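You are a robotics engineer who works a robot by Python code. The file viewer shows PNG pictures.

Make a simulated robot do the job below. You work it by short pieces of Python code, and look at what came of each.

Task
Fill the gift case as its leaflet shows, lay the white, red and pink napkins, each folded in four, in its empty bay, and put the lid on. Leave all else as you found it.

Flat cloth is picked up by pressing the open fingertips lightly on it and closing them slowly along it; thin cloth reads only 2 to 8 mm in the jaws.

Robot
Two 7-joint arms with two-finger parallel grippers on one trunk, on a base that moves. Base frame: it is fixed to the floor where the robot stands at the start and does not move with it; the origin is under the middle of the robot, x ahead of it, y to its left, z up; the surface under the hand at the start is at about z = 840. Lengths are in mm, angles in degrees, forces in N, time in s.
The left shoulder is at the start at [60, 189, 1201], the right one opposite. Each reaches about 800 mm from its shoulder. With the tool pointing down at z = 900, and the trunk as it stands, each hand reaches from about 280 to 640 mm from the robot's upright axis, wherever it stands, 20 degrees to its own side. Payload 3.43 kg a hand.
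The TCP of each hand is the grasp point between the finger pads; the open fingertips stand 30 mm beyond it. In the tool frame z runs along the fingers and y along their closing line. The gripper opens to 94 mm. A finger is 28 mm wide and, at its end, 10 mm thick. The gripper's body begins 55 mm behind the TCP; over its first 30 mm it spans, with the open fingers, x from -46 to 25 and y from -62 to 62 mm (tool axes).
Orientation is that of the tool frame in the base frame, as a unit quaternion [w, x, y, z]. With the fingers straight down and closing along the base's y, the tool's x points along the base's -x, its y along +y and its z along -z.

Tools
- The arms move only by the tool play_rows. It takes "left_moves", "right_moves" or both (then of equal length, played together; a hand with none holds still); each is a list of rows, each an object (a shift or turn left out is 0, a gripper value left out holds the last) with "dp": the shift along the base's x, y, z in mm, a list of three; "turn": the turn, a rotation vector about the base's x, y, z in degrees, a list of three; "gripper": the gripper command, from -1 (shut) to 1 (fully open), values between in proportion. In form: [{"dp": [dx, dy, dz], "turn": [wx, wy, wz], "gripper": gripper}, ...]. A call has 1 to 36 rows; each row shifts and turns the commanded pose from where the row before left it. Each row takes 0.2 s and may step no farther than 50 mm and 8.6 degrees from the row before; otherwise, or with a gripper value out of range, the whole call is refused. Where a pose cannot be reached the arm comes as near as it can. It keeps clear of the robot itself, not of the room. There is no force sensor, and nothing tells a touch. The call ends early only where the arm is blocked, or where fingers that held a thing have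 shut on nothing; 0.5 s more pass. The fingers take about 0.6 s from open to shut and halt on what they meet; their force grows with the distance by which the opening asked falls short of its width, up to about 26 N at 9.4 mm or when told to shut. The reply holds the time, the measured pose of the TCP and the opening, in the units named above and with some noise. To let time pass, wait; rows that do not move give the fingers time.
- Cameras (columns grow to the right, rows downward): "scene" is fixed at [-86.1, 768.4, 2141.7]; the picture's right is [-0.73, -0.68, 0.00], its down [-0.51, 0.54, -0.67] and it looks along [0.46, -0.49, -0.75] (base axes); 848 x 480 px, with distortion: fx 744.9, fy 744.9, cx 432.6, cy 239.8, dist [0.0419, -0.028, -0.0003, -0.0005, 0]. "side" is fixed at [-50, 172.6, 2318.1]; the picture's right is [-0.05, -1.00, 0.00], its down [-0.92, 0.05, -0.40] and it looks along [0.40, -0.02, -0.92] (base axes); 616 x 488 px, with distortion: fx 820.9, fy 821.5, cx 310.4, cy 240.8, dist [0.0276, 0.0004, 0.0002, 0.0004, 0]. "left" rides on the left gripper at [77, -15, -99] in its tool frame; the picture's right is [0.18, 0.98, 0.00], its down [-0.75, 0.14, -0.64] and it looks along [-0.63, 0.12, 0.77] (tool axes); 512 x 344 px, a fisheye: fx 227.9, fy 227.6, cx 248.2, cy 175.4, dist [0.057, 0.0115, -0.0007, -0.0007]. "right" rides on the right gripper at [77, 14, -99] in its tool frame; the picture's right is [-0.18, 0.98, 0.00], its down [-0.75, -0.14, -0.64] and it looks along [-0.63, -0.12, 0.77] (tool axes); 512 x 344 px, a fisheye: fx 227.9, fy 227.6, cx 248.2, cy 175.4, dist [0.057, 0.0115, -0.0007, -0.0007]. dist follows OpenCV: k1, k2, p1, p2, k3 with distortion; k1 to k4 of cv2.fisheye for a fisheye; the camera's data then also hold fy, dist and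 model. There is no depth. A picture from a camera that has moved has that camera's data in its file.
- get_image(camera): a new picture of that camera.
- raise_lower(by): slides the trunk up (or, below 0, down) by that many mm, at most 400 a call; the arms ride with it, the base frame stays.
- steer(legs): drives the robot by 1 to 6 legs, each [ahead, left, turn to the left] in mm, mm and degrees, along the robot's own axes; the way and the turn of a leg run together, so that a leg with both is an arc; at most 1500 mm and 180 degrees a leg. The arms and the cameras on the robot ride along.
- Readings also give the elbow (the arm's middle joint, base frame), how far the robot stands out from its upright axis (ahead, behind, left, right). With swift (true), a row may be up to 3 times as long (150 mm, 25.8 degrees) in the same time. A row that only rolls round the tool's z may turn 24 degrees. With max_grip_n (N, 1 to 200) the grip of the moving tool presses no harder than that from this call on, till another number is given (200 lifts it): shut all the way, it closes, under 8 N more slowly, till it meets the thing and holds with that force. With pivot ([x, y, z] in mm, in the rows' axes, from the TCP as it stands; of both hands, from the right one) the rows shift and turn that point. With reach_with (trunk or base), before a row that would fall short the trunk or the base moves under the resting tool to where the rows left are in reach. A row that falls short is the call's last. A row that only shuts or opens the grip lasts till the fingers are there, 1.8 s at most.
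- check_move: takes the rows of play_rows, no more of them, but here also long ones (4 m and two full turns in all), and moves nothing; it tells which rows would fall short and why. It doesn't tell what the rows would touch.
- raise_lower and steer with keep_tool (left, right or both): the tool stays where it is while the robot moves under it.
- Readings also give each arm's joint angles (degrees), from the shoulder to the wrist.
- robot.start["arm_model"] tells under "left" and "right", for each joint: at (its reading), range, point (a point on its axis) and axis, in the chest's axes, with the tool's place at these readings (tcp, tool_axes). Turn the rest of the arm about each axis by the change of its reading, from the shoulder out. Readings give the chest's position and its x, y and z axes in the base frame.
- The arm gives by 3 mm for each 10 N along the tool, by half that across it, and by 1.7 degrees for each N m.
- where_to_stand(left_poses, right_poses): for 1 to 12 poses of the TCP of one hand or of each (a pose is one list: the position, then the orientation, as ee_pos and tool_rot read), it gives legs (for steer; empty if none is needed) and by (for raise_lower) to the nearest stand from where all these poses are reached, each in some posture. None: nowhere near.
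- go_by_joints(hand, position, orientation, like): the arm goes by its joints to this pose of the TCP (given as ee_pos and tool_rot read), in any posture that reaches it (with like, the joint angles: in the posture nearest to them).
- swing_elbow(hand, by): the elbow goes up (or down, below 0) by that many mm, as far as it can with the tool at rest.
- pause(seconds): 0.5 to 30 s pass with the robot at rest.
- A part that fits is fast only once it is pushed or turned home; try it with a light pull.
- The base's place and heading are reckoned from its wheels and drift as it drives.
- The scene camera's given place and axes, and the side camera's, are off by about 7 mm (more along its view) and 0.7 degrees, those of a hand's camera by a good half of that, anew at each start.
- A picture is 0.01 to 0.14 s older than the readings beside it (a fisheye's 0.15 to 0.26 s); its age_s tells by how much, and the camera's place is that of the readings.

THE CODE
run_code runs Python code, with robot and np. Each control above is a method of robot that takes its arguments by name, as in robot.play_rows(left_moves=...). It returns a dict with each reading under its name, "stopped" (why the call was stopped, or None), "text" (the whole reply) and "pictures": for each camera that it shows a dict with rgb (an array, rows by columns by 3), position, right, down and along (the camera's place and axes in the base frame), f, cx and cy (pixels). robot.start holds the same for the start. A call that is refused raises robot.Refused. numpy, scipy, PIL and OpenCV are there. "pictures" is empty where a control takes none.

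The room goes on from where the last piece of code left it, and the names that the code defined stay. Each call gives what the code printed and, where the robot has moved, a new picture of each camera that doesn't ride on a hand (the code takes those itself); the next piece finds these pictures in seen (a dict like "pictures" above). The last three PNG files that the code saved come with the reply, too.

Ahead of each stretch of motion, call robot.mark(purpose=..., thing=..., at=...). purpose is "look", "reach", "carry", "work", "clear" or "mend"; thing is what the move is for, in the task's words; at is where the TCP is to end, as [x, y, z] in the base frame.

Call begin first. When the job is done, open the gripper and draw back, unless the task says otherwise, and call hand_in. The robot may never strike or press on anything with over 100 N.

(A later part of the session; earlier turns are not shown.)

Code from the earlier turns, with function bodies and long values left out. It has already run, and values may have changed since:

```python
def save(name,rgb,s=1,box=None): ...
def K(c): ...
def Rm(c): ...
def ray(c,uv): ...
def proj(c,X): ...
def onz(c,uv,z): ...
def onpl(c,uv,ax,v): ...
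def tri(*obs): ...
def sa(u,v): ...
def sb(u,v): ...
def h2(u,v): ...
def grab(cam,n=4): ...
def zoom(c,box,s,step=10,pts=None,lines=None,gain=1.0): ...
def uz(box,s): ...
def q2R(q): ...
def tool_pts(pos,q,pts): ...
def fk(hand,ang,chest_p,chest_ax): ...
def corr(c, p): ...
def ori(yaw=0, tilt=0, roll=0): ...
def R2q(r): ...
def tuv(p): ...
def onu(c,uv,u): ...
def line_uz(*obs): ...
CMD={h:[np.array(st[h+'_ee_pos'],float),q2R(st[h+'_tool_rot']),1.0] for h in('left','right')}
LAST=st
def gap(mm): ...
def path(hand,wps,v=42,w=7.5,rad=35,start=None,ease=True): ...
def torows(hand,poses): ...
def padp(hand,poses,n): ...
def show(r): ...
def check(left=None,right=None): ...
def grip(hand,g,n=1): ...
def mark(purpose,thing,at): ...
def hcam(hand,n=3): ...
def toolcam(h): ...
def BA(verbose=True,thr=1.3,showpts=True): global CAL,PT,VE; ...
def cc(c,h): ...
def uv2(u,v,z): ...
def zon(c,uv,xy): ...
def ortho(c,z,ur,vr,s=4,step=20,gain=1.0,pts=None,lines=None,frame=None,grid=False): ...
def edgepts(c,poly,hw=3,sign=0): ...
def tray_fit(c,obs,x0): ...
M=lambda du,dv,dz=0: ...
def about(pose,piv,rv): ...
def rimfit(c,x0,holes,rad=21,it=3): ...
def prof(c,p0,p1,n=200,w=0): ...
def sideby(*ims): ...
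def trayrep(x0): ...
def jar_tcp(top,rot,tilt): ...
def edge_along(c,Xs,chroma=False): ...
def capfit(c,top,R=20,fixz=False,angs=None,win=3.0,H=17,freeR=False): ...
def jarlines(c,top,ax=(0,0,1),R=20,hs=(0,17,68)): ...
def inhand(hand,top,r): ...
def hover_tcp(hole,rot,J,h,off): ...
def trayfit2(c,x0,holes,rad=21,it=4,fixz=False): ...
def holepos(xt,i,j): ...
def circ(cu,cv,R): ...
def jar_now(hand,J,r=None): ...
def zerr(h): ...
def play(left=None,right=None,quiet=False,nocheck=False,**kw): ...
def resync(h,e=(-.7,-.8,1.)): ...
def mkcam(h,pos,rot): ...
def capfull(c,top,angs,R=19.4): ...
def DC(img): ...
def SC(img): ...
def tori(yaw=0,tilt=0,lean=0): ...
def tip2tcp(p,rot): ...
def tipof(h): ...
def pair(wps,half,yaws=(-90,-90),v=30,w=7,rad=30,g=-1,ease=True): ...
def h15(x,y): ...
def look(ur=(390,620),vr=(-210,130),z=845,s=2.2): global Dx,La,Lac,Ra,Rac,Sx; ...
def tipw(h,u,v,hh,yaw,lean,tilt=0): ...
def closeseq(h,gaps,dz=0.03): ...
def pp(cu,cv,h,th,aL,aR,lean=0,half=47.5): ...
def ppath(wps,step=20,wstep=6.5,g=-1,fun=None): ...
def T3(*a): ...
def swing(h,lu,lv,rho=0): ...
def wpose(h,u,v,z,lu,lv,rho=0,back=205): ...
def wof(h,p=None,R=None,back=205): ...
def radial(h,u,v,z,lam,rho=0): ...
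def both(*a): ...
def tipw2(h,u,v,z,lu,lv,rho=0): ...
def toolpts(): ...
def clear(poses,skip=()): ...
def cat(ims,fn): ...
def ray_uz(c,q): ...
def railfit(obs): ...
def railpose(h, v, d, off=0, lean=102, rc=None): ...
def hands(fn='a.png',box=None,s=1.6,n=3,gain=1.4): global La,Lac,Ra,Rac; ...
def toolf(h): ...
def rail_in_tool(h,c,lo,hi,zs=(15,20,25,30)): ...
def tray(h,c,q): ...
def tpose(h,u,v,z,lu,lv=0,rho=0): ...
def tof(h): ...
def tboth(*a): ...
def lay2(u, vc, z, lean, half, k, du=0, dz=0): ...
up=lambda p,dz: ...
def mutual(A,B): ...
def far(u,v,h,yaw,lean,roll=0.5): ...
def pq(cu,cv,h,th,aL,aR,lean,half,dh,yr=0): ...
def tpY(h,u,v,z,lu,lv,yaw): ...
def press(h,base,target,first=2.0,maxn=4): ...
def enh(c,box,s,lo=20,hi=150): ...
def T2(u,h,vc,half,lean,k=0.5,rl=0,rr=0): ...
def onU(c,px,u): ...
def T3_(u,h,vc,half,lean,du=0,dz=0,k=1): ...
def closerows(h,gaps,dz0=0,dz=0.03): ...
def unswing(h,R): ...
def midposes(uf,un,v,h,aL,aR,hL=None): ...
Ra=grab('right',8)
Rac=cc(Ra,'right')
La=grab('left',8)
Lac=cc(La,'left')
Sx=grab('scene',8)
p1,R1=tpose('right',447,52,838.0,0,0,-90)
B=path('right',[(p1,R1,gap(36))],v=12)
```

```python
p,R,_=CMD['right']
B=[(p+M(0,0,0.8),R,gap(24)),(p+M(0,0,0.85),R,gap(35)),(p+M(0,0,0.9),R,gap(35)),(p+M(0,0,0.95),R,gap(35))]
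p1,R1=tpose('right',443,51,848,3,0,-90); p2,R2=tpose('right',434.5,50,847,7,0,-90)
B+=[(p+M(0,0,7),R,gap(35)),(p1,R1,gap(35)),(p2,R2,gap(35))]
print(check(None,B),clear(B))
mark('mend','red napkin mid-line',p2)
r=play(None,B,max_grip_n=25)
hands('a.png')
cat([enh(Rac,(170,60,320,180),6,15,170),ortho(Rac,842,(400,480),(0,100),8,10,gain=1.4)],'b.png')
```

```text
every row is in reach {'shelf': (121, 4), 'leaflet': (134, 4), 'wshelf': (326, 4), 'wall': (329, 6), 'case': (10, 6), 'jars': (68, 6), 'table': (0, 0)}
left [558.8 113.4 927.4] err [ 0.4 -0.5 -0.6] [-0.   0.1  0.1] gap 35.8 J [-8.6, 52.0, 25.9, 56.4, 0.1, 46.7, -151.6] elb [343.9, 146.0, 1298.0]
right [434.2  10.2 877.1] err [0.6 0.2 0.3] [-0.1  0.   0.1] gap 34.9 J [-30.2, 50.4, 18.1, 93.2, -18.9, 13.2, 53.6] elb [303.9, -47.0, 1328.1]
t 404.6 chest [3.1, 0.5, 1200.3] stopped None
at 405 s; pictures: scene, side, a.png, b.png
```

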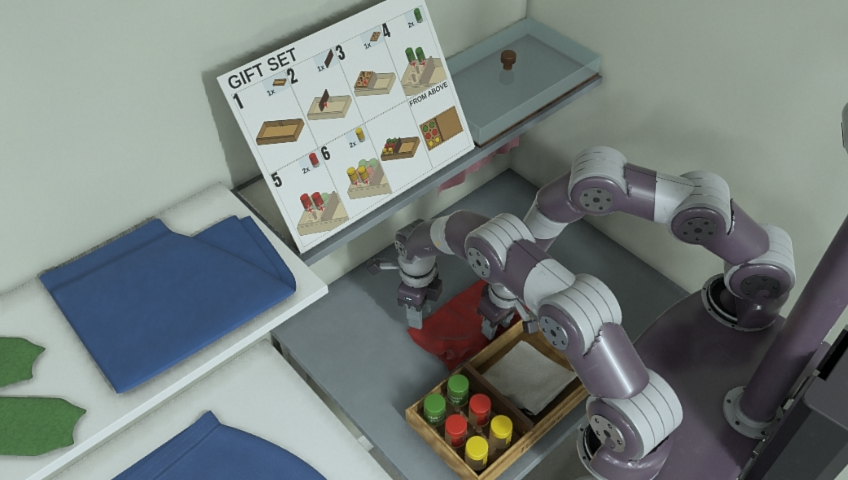

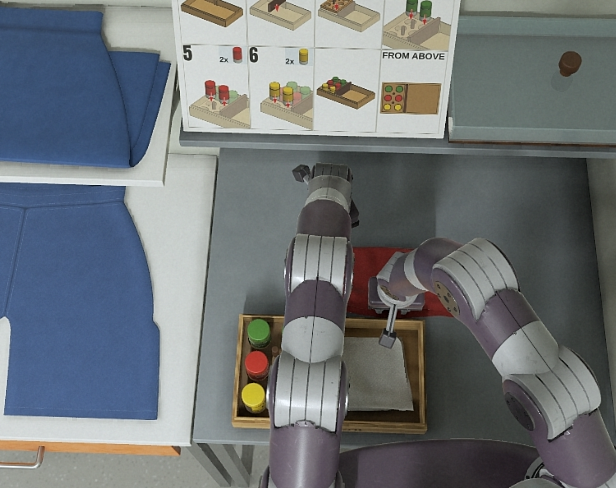

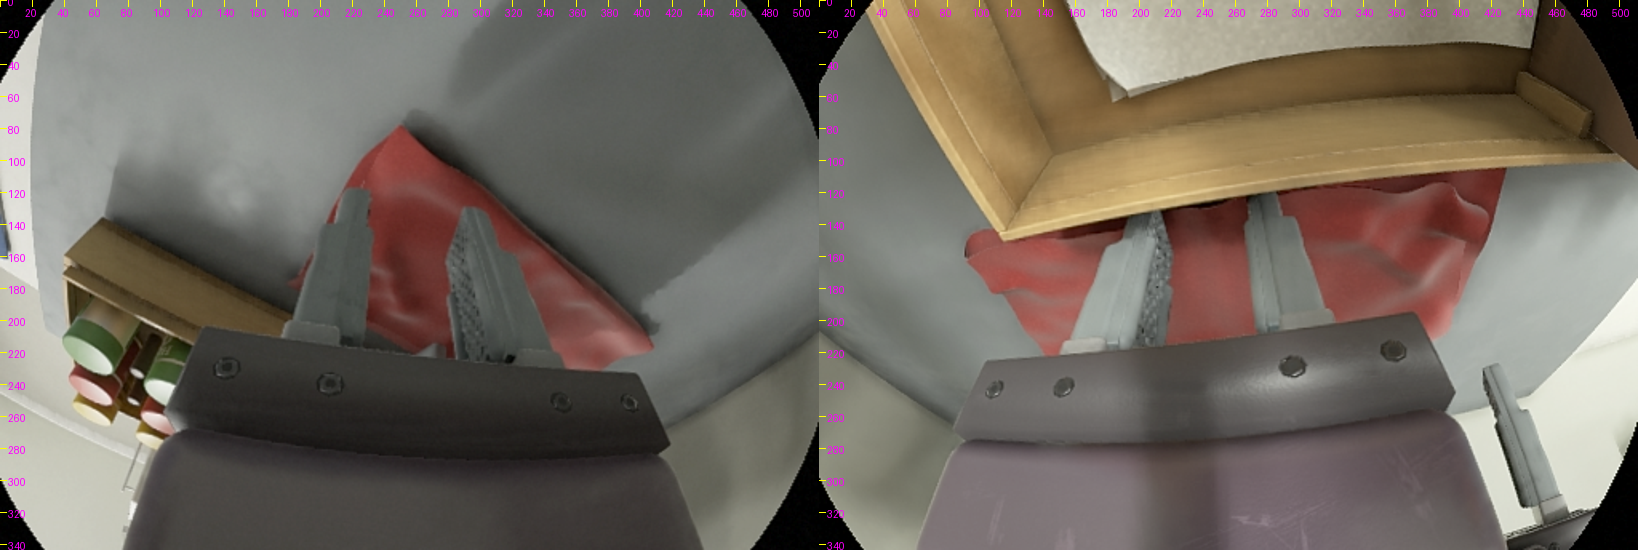

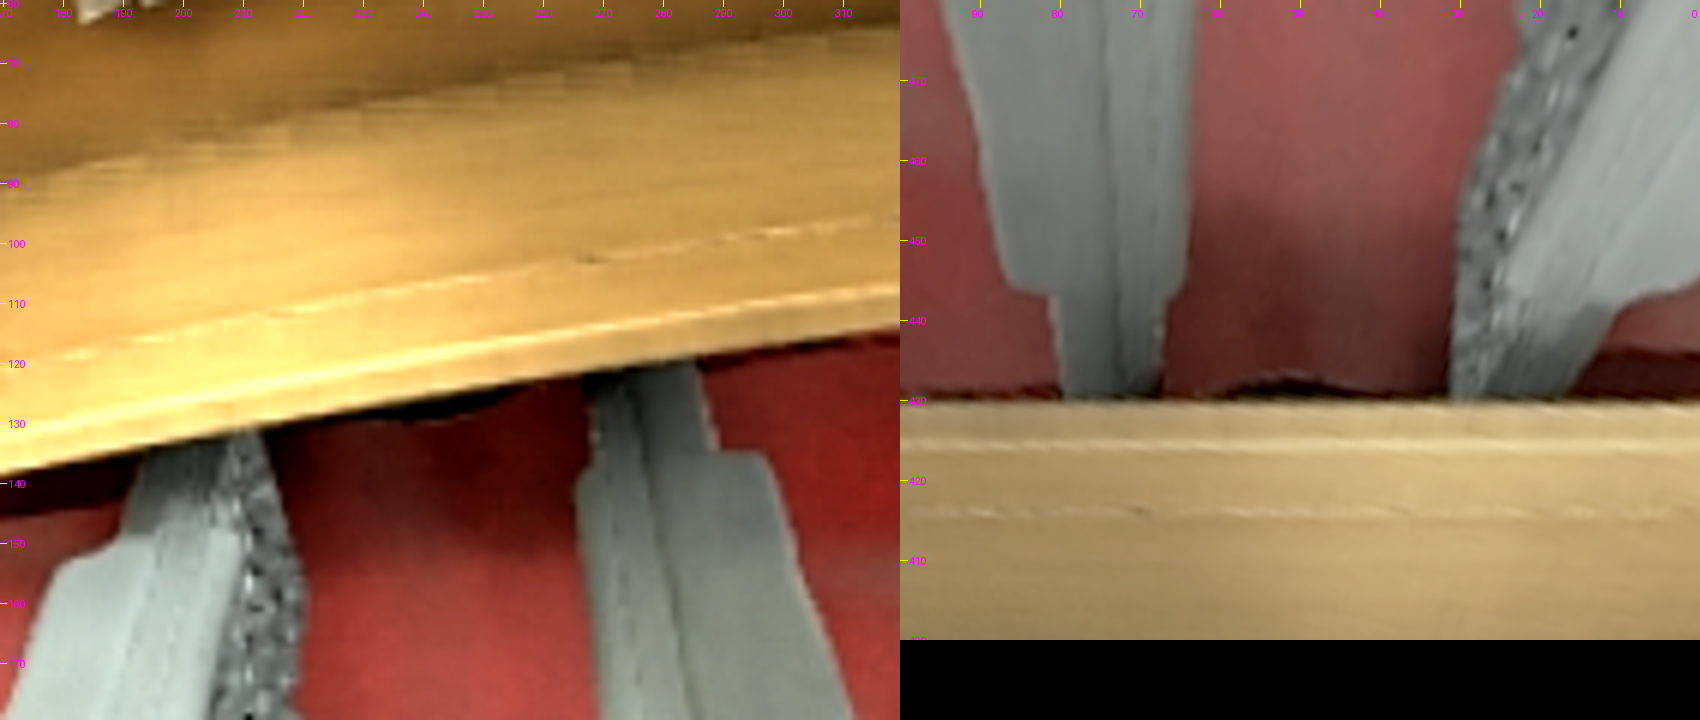

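```python
p2,R2=tpose('right',436,50,839.6,9,0,-90)
B=path('right',[(p2,R2,gap(35))],v=4,w=2)
print(check(None,B),clear(B))
mark('reach','red napkin mid-line',p2)
r=play(None,B,max_grip_n=25)
if zerr('right')<1.6: press('right',0.2,2.0,1.2)
for gs in ([31],[27],[23,19,15]):
    r=play(None,closerows('right',gs,-0.02),max_grip_n=25,quiet=True); print(LAST['right_finger_gap'],round(zerr('right'),1),LAST['time_s'])
hands('a.png')
cat([enh(Rac,(170,90,320,210),6,15,170)],'b.png')
```

```text
every row is in reach {'shelf': (145, 0), 'leaflet': (157, 0), 'wshelf': (334, 0), 'wall': (329, 1), 'case': (7, 2), 'jars': (67, 2), 'table': (0, 1)}
left [557.8 113.6 927.8] err [-0.6 -0.3 -0.2] [-0.   0.1  0.1] gap 35.8 J [-8.6, 52.0, 25.9, 56.5, 0.1, 46.6, -151.6] elb [343.9, 146.0, 1298.0]
right [434.2  10.6 871.5] err [0.1 0.7 2.3] [-0.1  0.   0.1] gap 34.7 J [-30.7, 49.4, 21.7, 91.4, -27.6, 11.5, 62.7] elb [302.9, -44.9, 1323.2]
t 405.5 chest [1.9, 0.5, 1200.2] stopped None
30.9 2.3 406.1
27.0 2.2 406.7
15.4 2.4 412.9
at 413 s; pictures: scene, side, a.png, b.png
```

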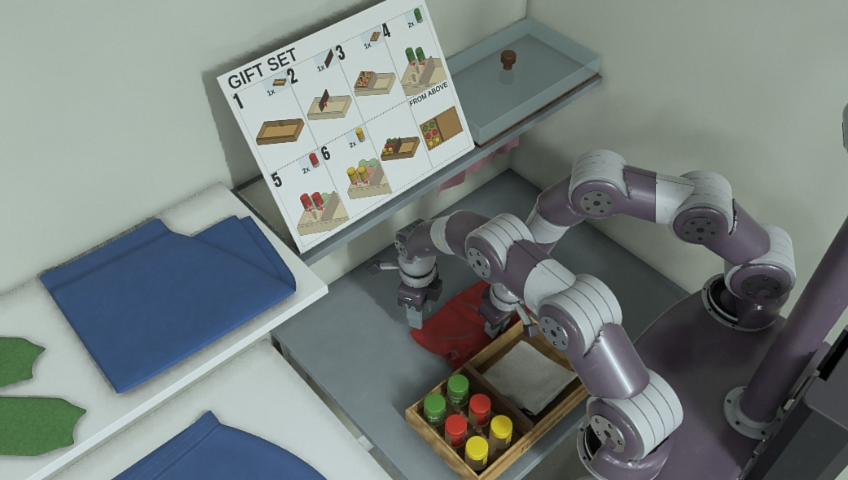

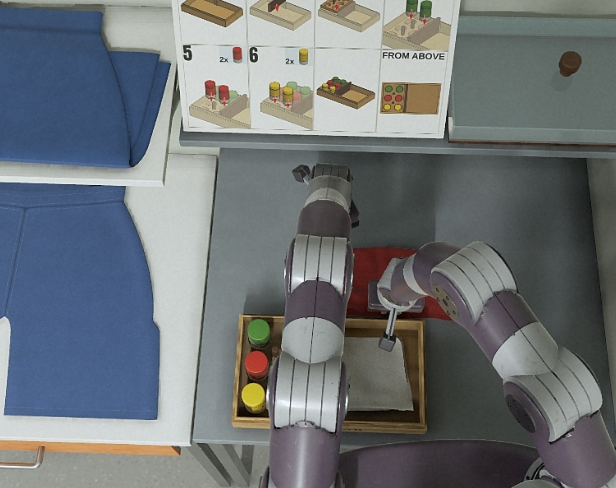

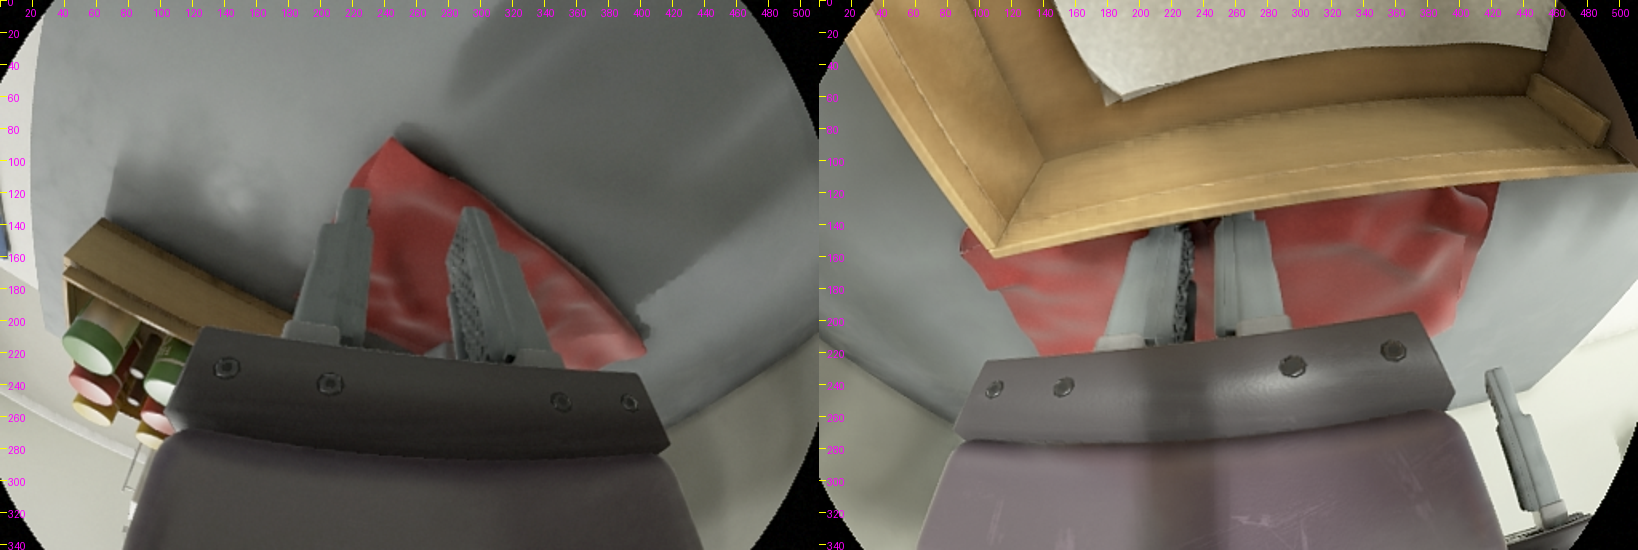

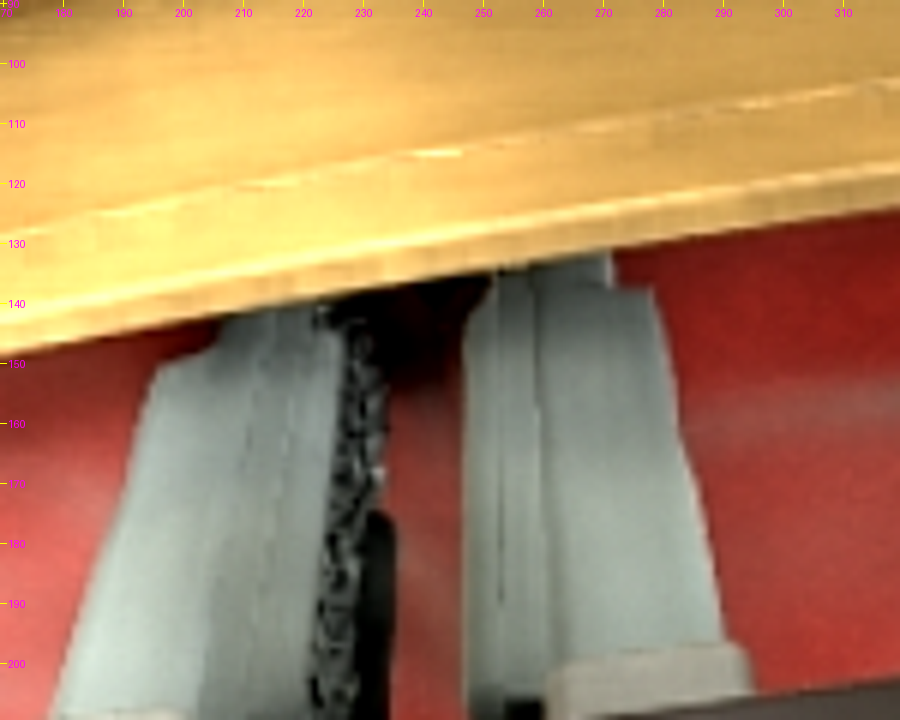

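```python
r=play(None,closerows('right',[10,-1,-1],0.0),max_grip_n=25)
hands('a.png')
cat([enh(Rac,(170,90,320,210),6,5,120)],'b.png')
```

```text
left [558.2 113.5 927.5] err [-0.2 -0.4 -0.5] [-0.   0.1  0.1] gap 35.8 J [-8.6, 52.0, 25.9, 56.4, 0.1, 46.7, -151.6] elb [343.9, 146.0, 1298.0]
right [434.3  10.6 871.5] err [0.2 0.7 2.4] [ 0.2  0.  -0.1] gap 3.4 J [-30.6, 49.2, 21.8, 91.6, -27.6, 11.1, 62.7] elb [301.9, -45.0, 1323.0]
t 419.1 chest [2.3, 0.5, 1200.0] stopped None
at 419 s; pictures: scene, side, a.png, b.png
```

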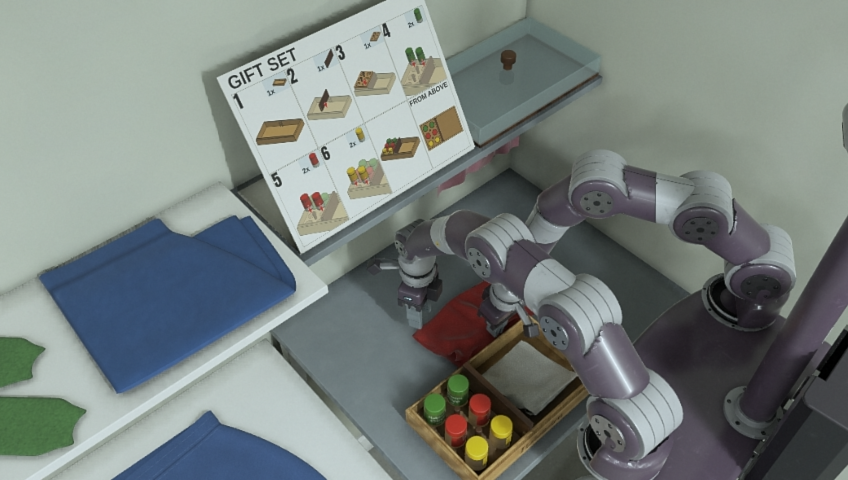

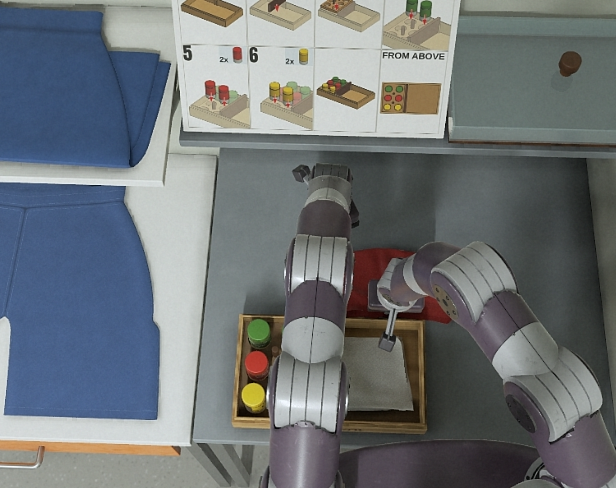

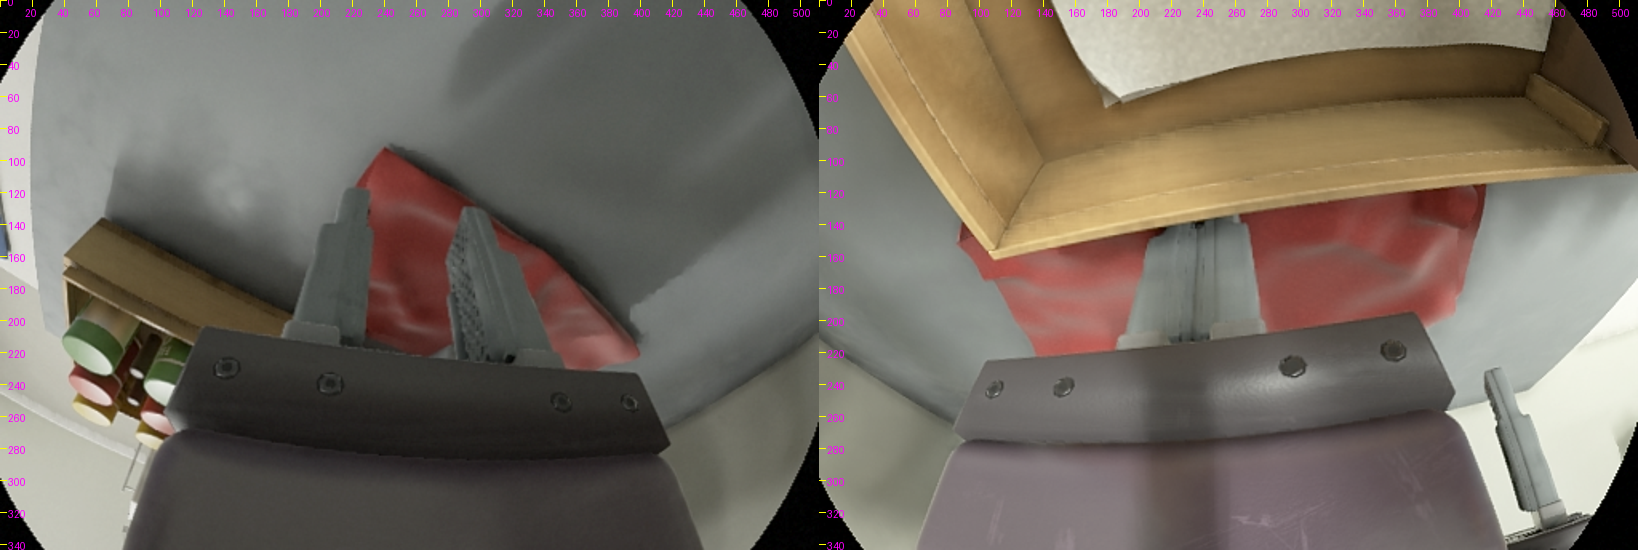

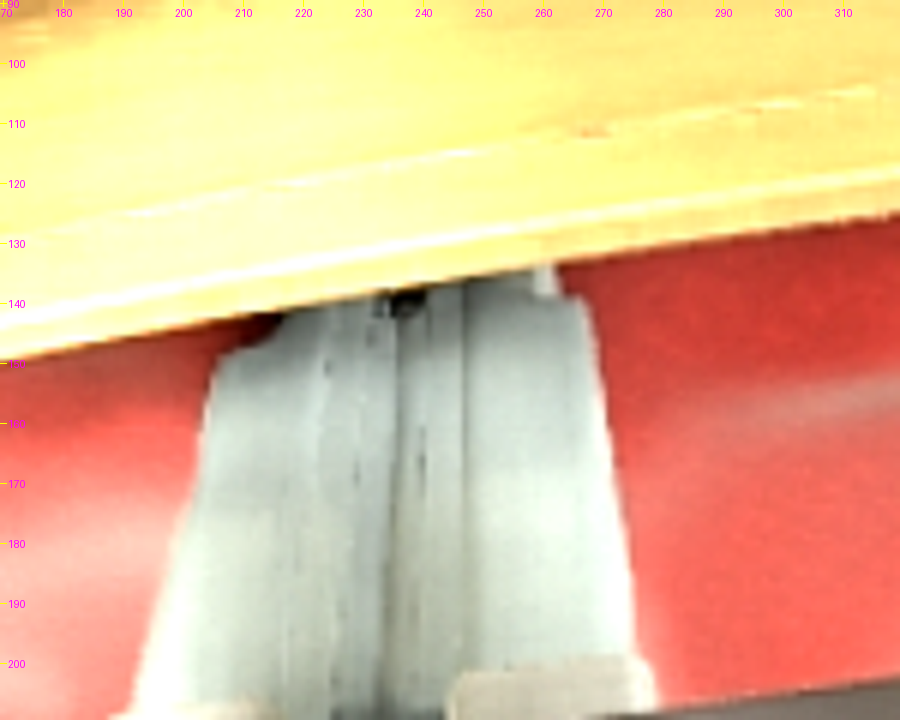

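```python
Sx=grab('scene');Dx=grab('side')
cat([ortho(Lac,845,(420,600),(-90,200),2.8,10,gain=1.6),ortho(DC(Dx),845,(420,600),(-90,200),2.8,10,gain=1.3)],'b.png')
l0=tof('left'); r0=tof('right')
for aR,un,zr in ((9,436,841.5),(11,438,843),(13,440,846)):
  for aL in (0,-2):
    W=[tuple(l0)+tuple(r0),(543,85,885,aL,0,-85, un,50,zr,aR,0,-90),(540,52,862,aL,0,-90, un,50,zr,aR,0,-90),(538,50,842.5,aL,0,-90, un,50,zr,aR,0,-90)]
    A,B=ppath(W,step=16,wstep=6,fun=tboth); A=[(a[0],a[1],gap(36)) for a in A]
    print(aR,aL,len(A),check(A,B)[:150],min(mutual(A,B)),clear(B)['case'])
```

```text
9 0 11 left hand would fall short: row 10, 11 (row 10: the arm would meet the other arm; short by 3.0 mm and 0.0 degrees; the last pose is in reach with the  24 (7, 0)
9 -2 11 left hand would fall short: row 10, 11 (row 10: the arm would meet the other arm; short by 5.0 mm and 0.0 degrees; the last pose is in reach with the  27 (7, 0)
11 0 11 left hand would fall short: row 11 (row 11: the arm would meet the other arm; short by 5.0 mm and 0.0 degrees; the last pose is in reach with the trun 26 (7, 0)
11 -2 11 left hand would fall short: row 10, 11 (row 10: the arm would meet the other arm; short by 4.0 mm and 0.0 degrees; the last pose is in reach with the  29 (7, 0)
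13 0 11 every row is in reach 28 (7, 0)
13 -2 11 every row is in reach 30 (7, 0)
at 419 s; pictures: scene, side, b.png
```

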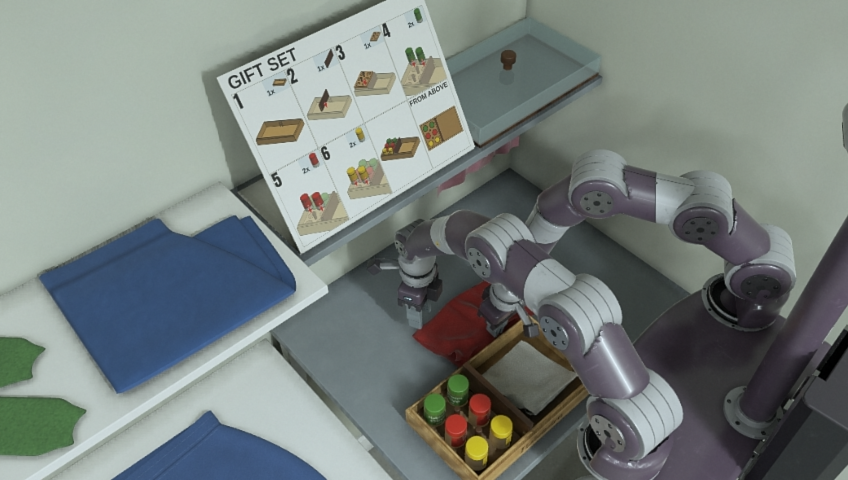

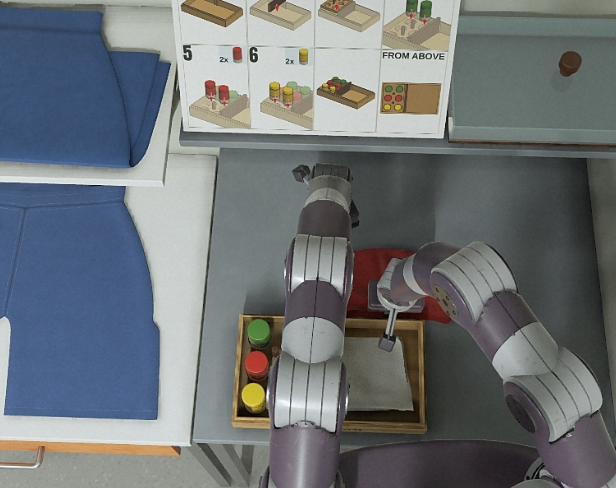

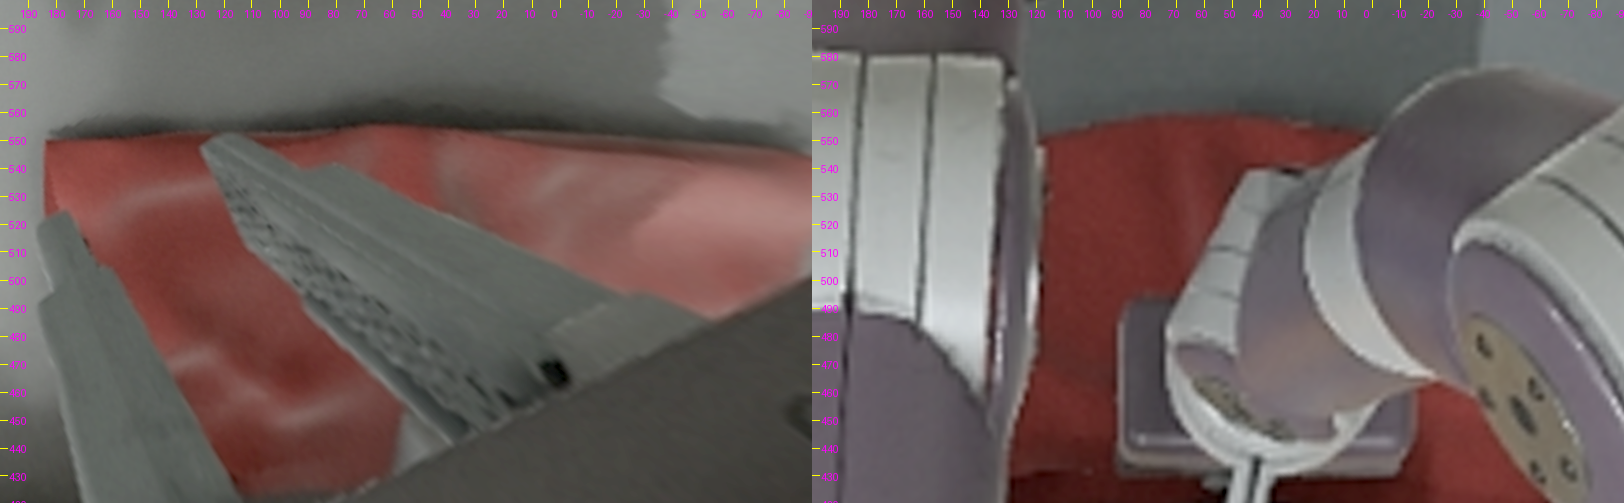

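```python
rr=(440,50,845.5,13.5,0,-90)
W=[tuple(l0)+tuple(r0),(544,85,885,0,0,-85)+rr,(542,51,862,0,0,-90)+rr,(541,49,842.5,0,0,-90)+rr]
A,B=ppath(W,step=16,wstep=6,fun=tboth); A=[(a[0],a[1],gap(36)) for a in A]
print(len(A),check(A,B)[:150],min(mutual(A,B)),clear(B)['case'])
mark('reach','red napkin mid-line',A[-1][0])
r=play(A,B,max_grip_n=25)
hands('a.png')
cat([enh(Lac,(170,70,340,200),6,15,170),ortho(Lac,843,(470,590),(-100,200),2.6,10,gain=1.4)],'b.png')
```

```text
11 every row is in reach 31 (7, 0)
left [543.9  -1.9 874.7] err [ 0.7 -0.7  2.2] [-0.2  0.  -0.1] gap 35.7 J [-21.5, 63.3, 23.2, 48.5, 0.2, 44.9, -164.0] elb [341.0, 78.3, 1246.9]
right [436.3  10.  875.2] err [0.5 0.2 0.5] [ 0.1  0.  -0. ] gap 3.4 J [-31.9, 40.8, 36.9, 83.9, -47.6, 11.1, 83.5] elb [286.0, -48.0, 1320.9]
t 422.5 chest [1.9, 0.2, 1200.1] stopped None
at 422 s; pictures: scene, side, a.png, b.png
```

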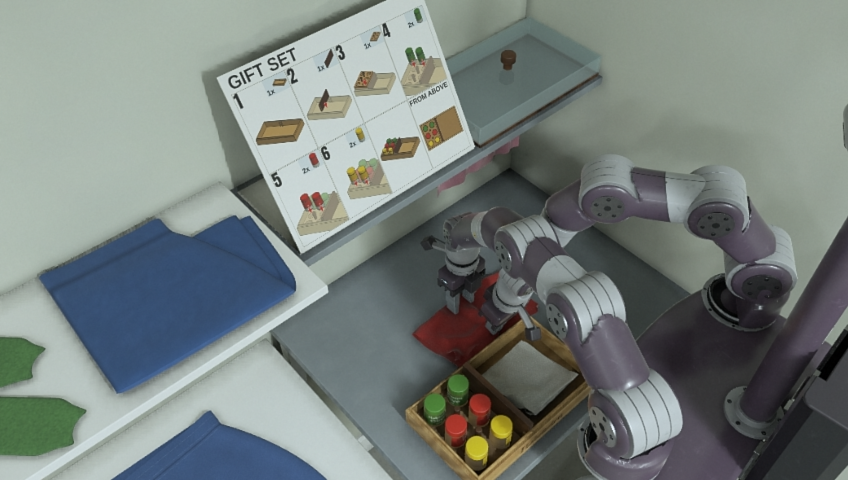

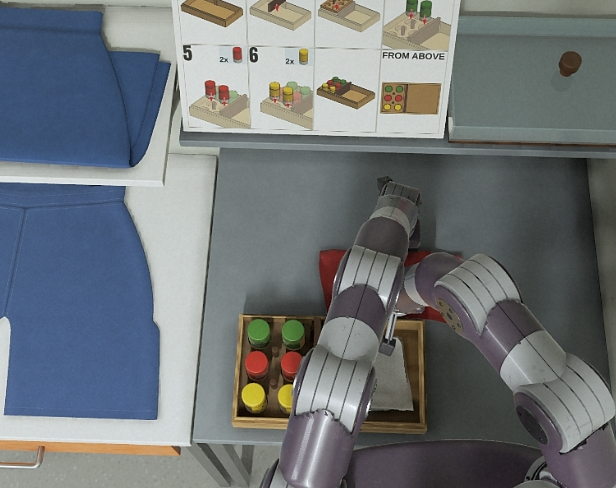

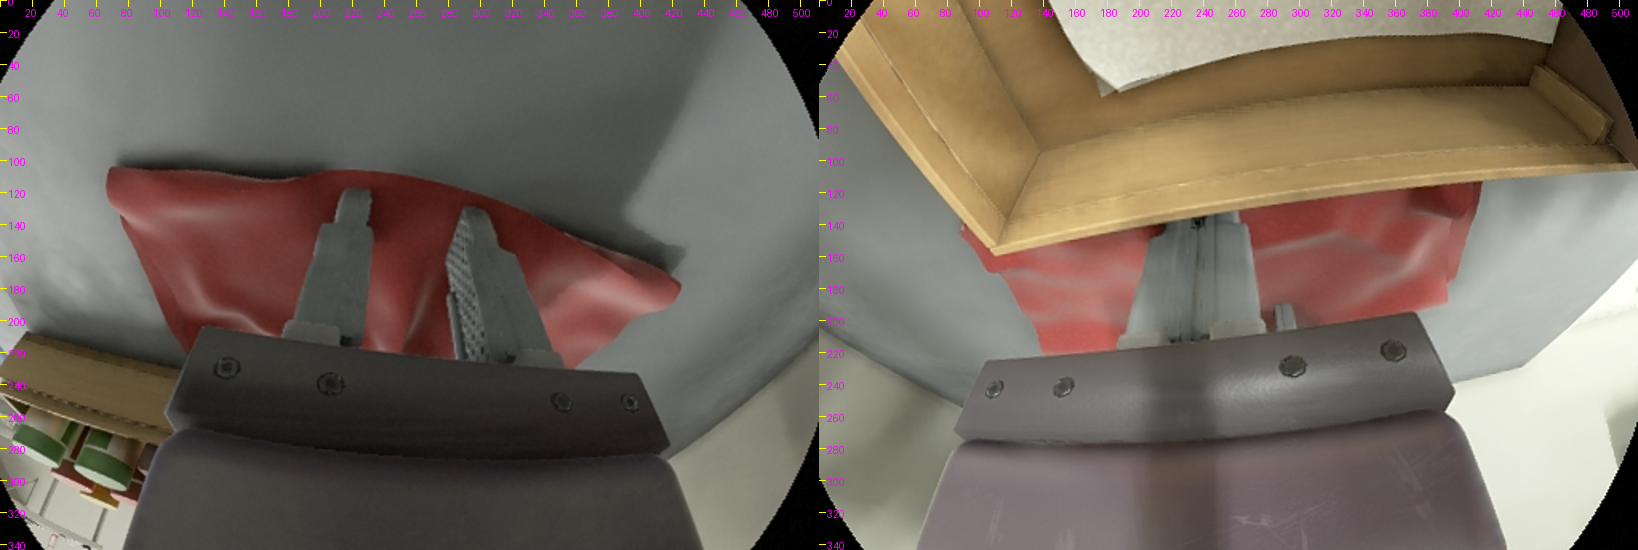

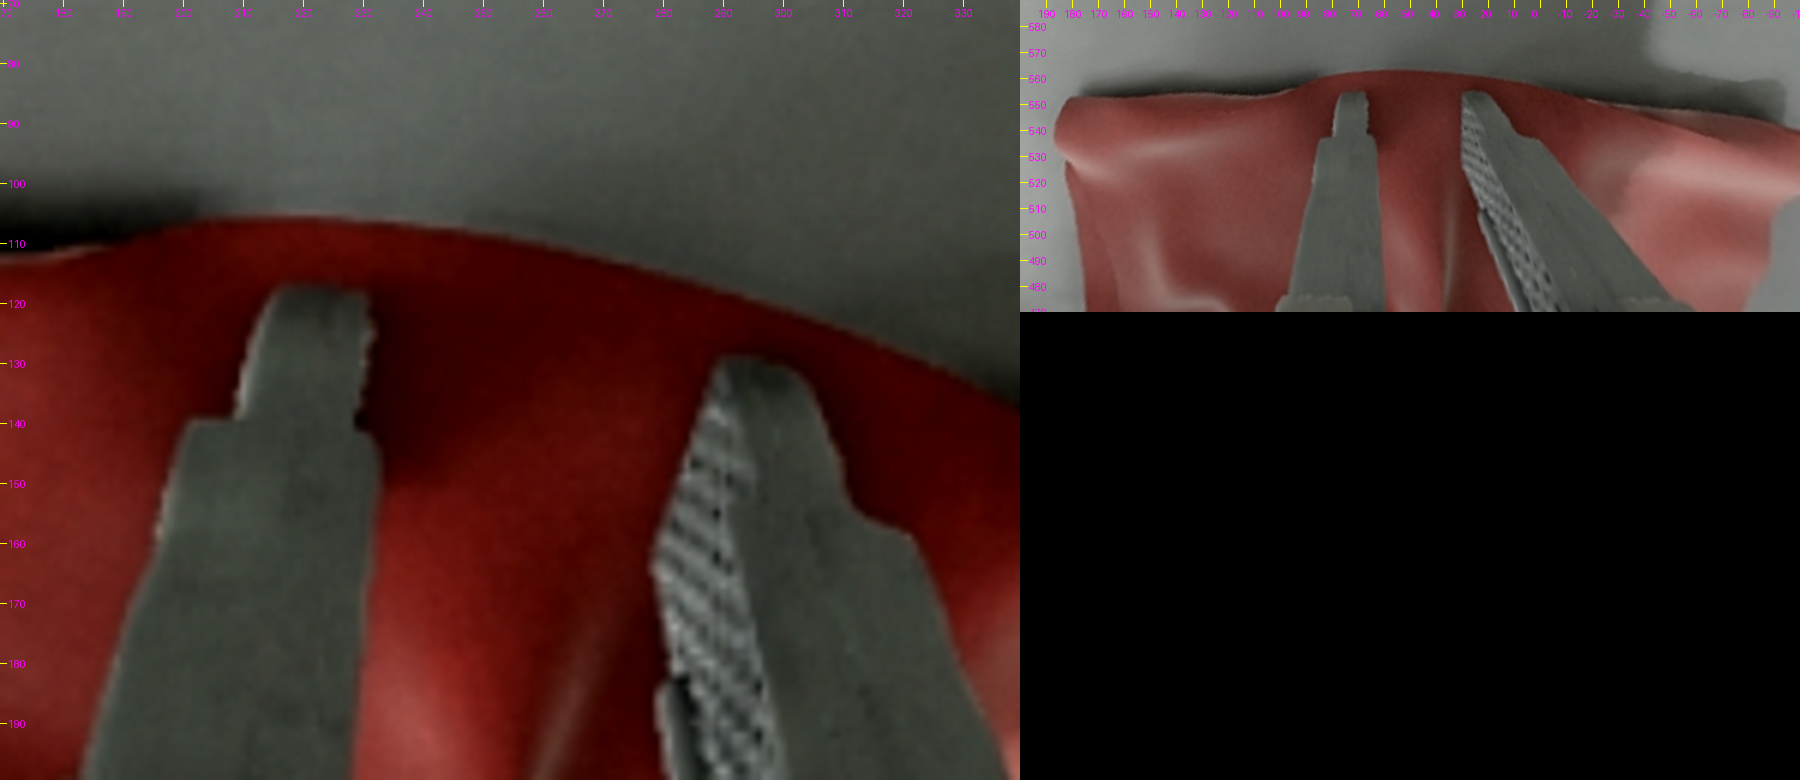

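```python
for gs in ([32],[28],[24],[19],[13],[-1,-1]):
    r=play(closerows('left',gs,-0.02),None,max_grip_n=25,quiet=True); print(LAST['left_finger_gap'],LAST['right_finger_gap'],round(zerr('left'),1),LAST['time_s'])
hands('a.png')
cat([enh(Lac,(170,70,340,200),6,15,170)],'b.png')
```

```text
32.0 3.4 2.2 423.0
28.5 3.4 2.2 423.6
22.1 3.4 2.0 424.2
19.7 3.4 2.0 424.6
13.3 3.4 2.0 425.2
1.6 3.4 2.0 426.2
at 426 s; pictures: scene, side, a.png, b.png
```

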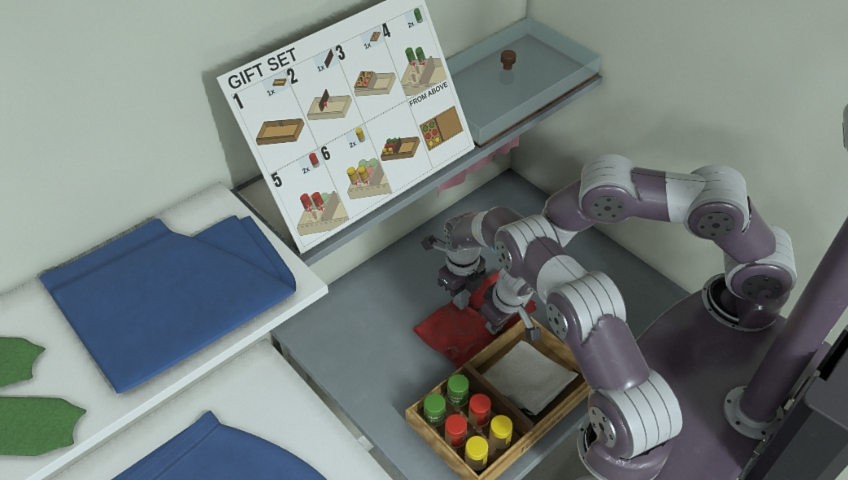

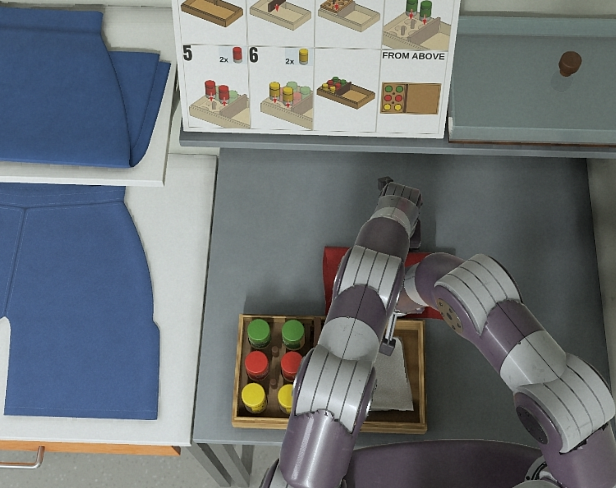

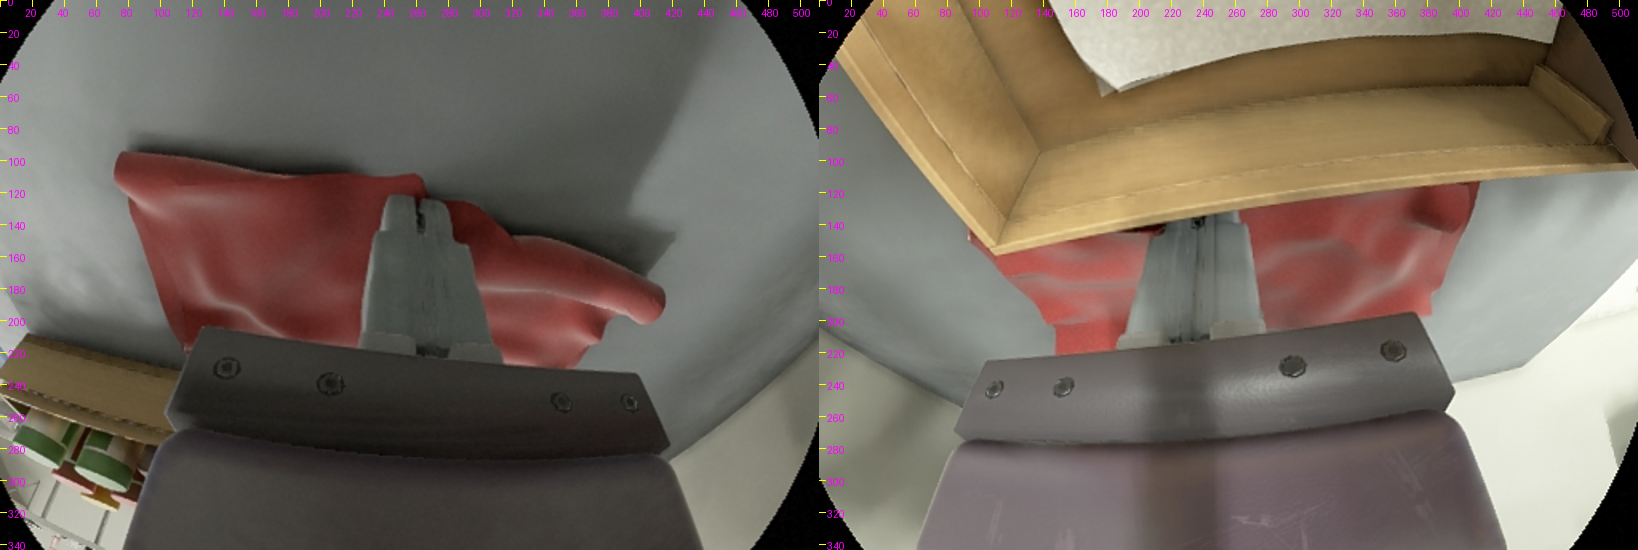

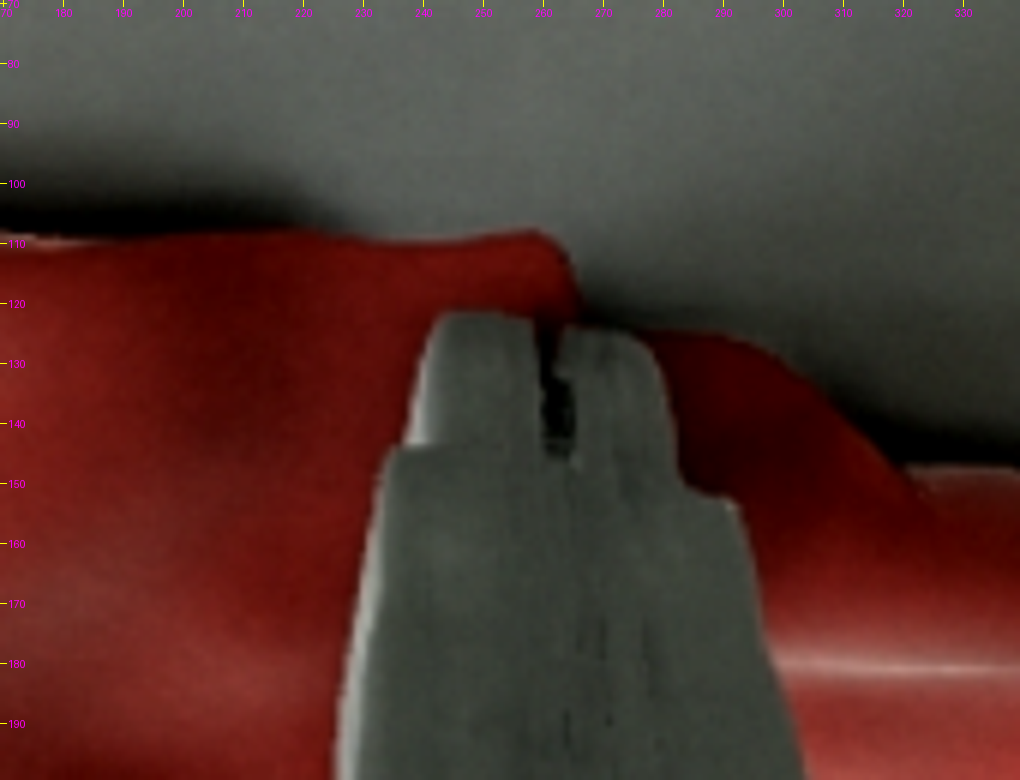

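```python
l0=tof('left'); r0=tof('right')
W=[tuple(l0)+tuple(r0),(542,49,865,-0.5,0,-90, 443,50,862,14,0,-90),(544,49,895,-1,0,-90, 446,50,891,15,0,-90)]
A,B=ppath(W,step=11,wstep=5,fun=tboth)
print(len(A),check(A,B)[:150],min(mutual(A,B)),clear(B)['case'],clear(A)['shelf'])
mark('work','red napkin second fold',A[-1][0])
r=play(A,B,max_grip_n=25)
hands('a.png'); Sx=grab('scene')
cat([enh(Lac,(100,60,420,260),3,10,150),enh(Rac,(100,60,420,260),3,10,190)],'b.png')
```

```text
7 every row is in reach 30 (11, 0) (58, 6)
left [547.6  -2.4 925.3] err [ 0.9 -0.9  0.3] [0.1 0.  0.1] gap 1.6 J [-21.5, 57.6, 21.9, 51.0, 0.1, 50.5, -163.9] elb [335.9, 80.0, 1281.0]
right [441.    9.5 920.5] err [0.  0.2 0.5] [-0.1 -0.2 -0. ] gap 3.4 J [-32.0, 34.7, 33.5, 90.0, -44.5, 13.3, 80.1] elb [273.0, -56.1, 1358.0]
t 428.1 chest [2.9, 0.2, 1200.2] stopped None
at 428 s; pictures: scene, side, a.png, b.png
```

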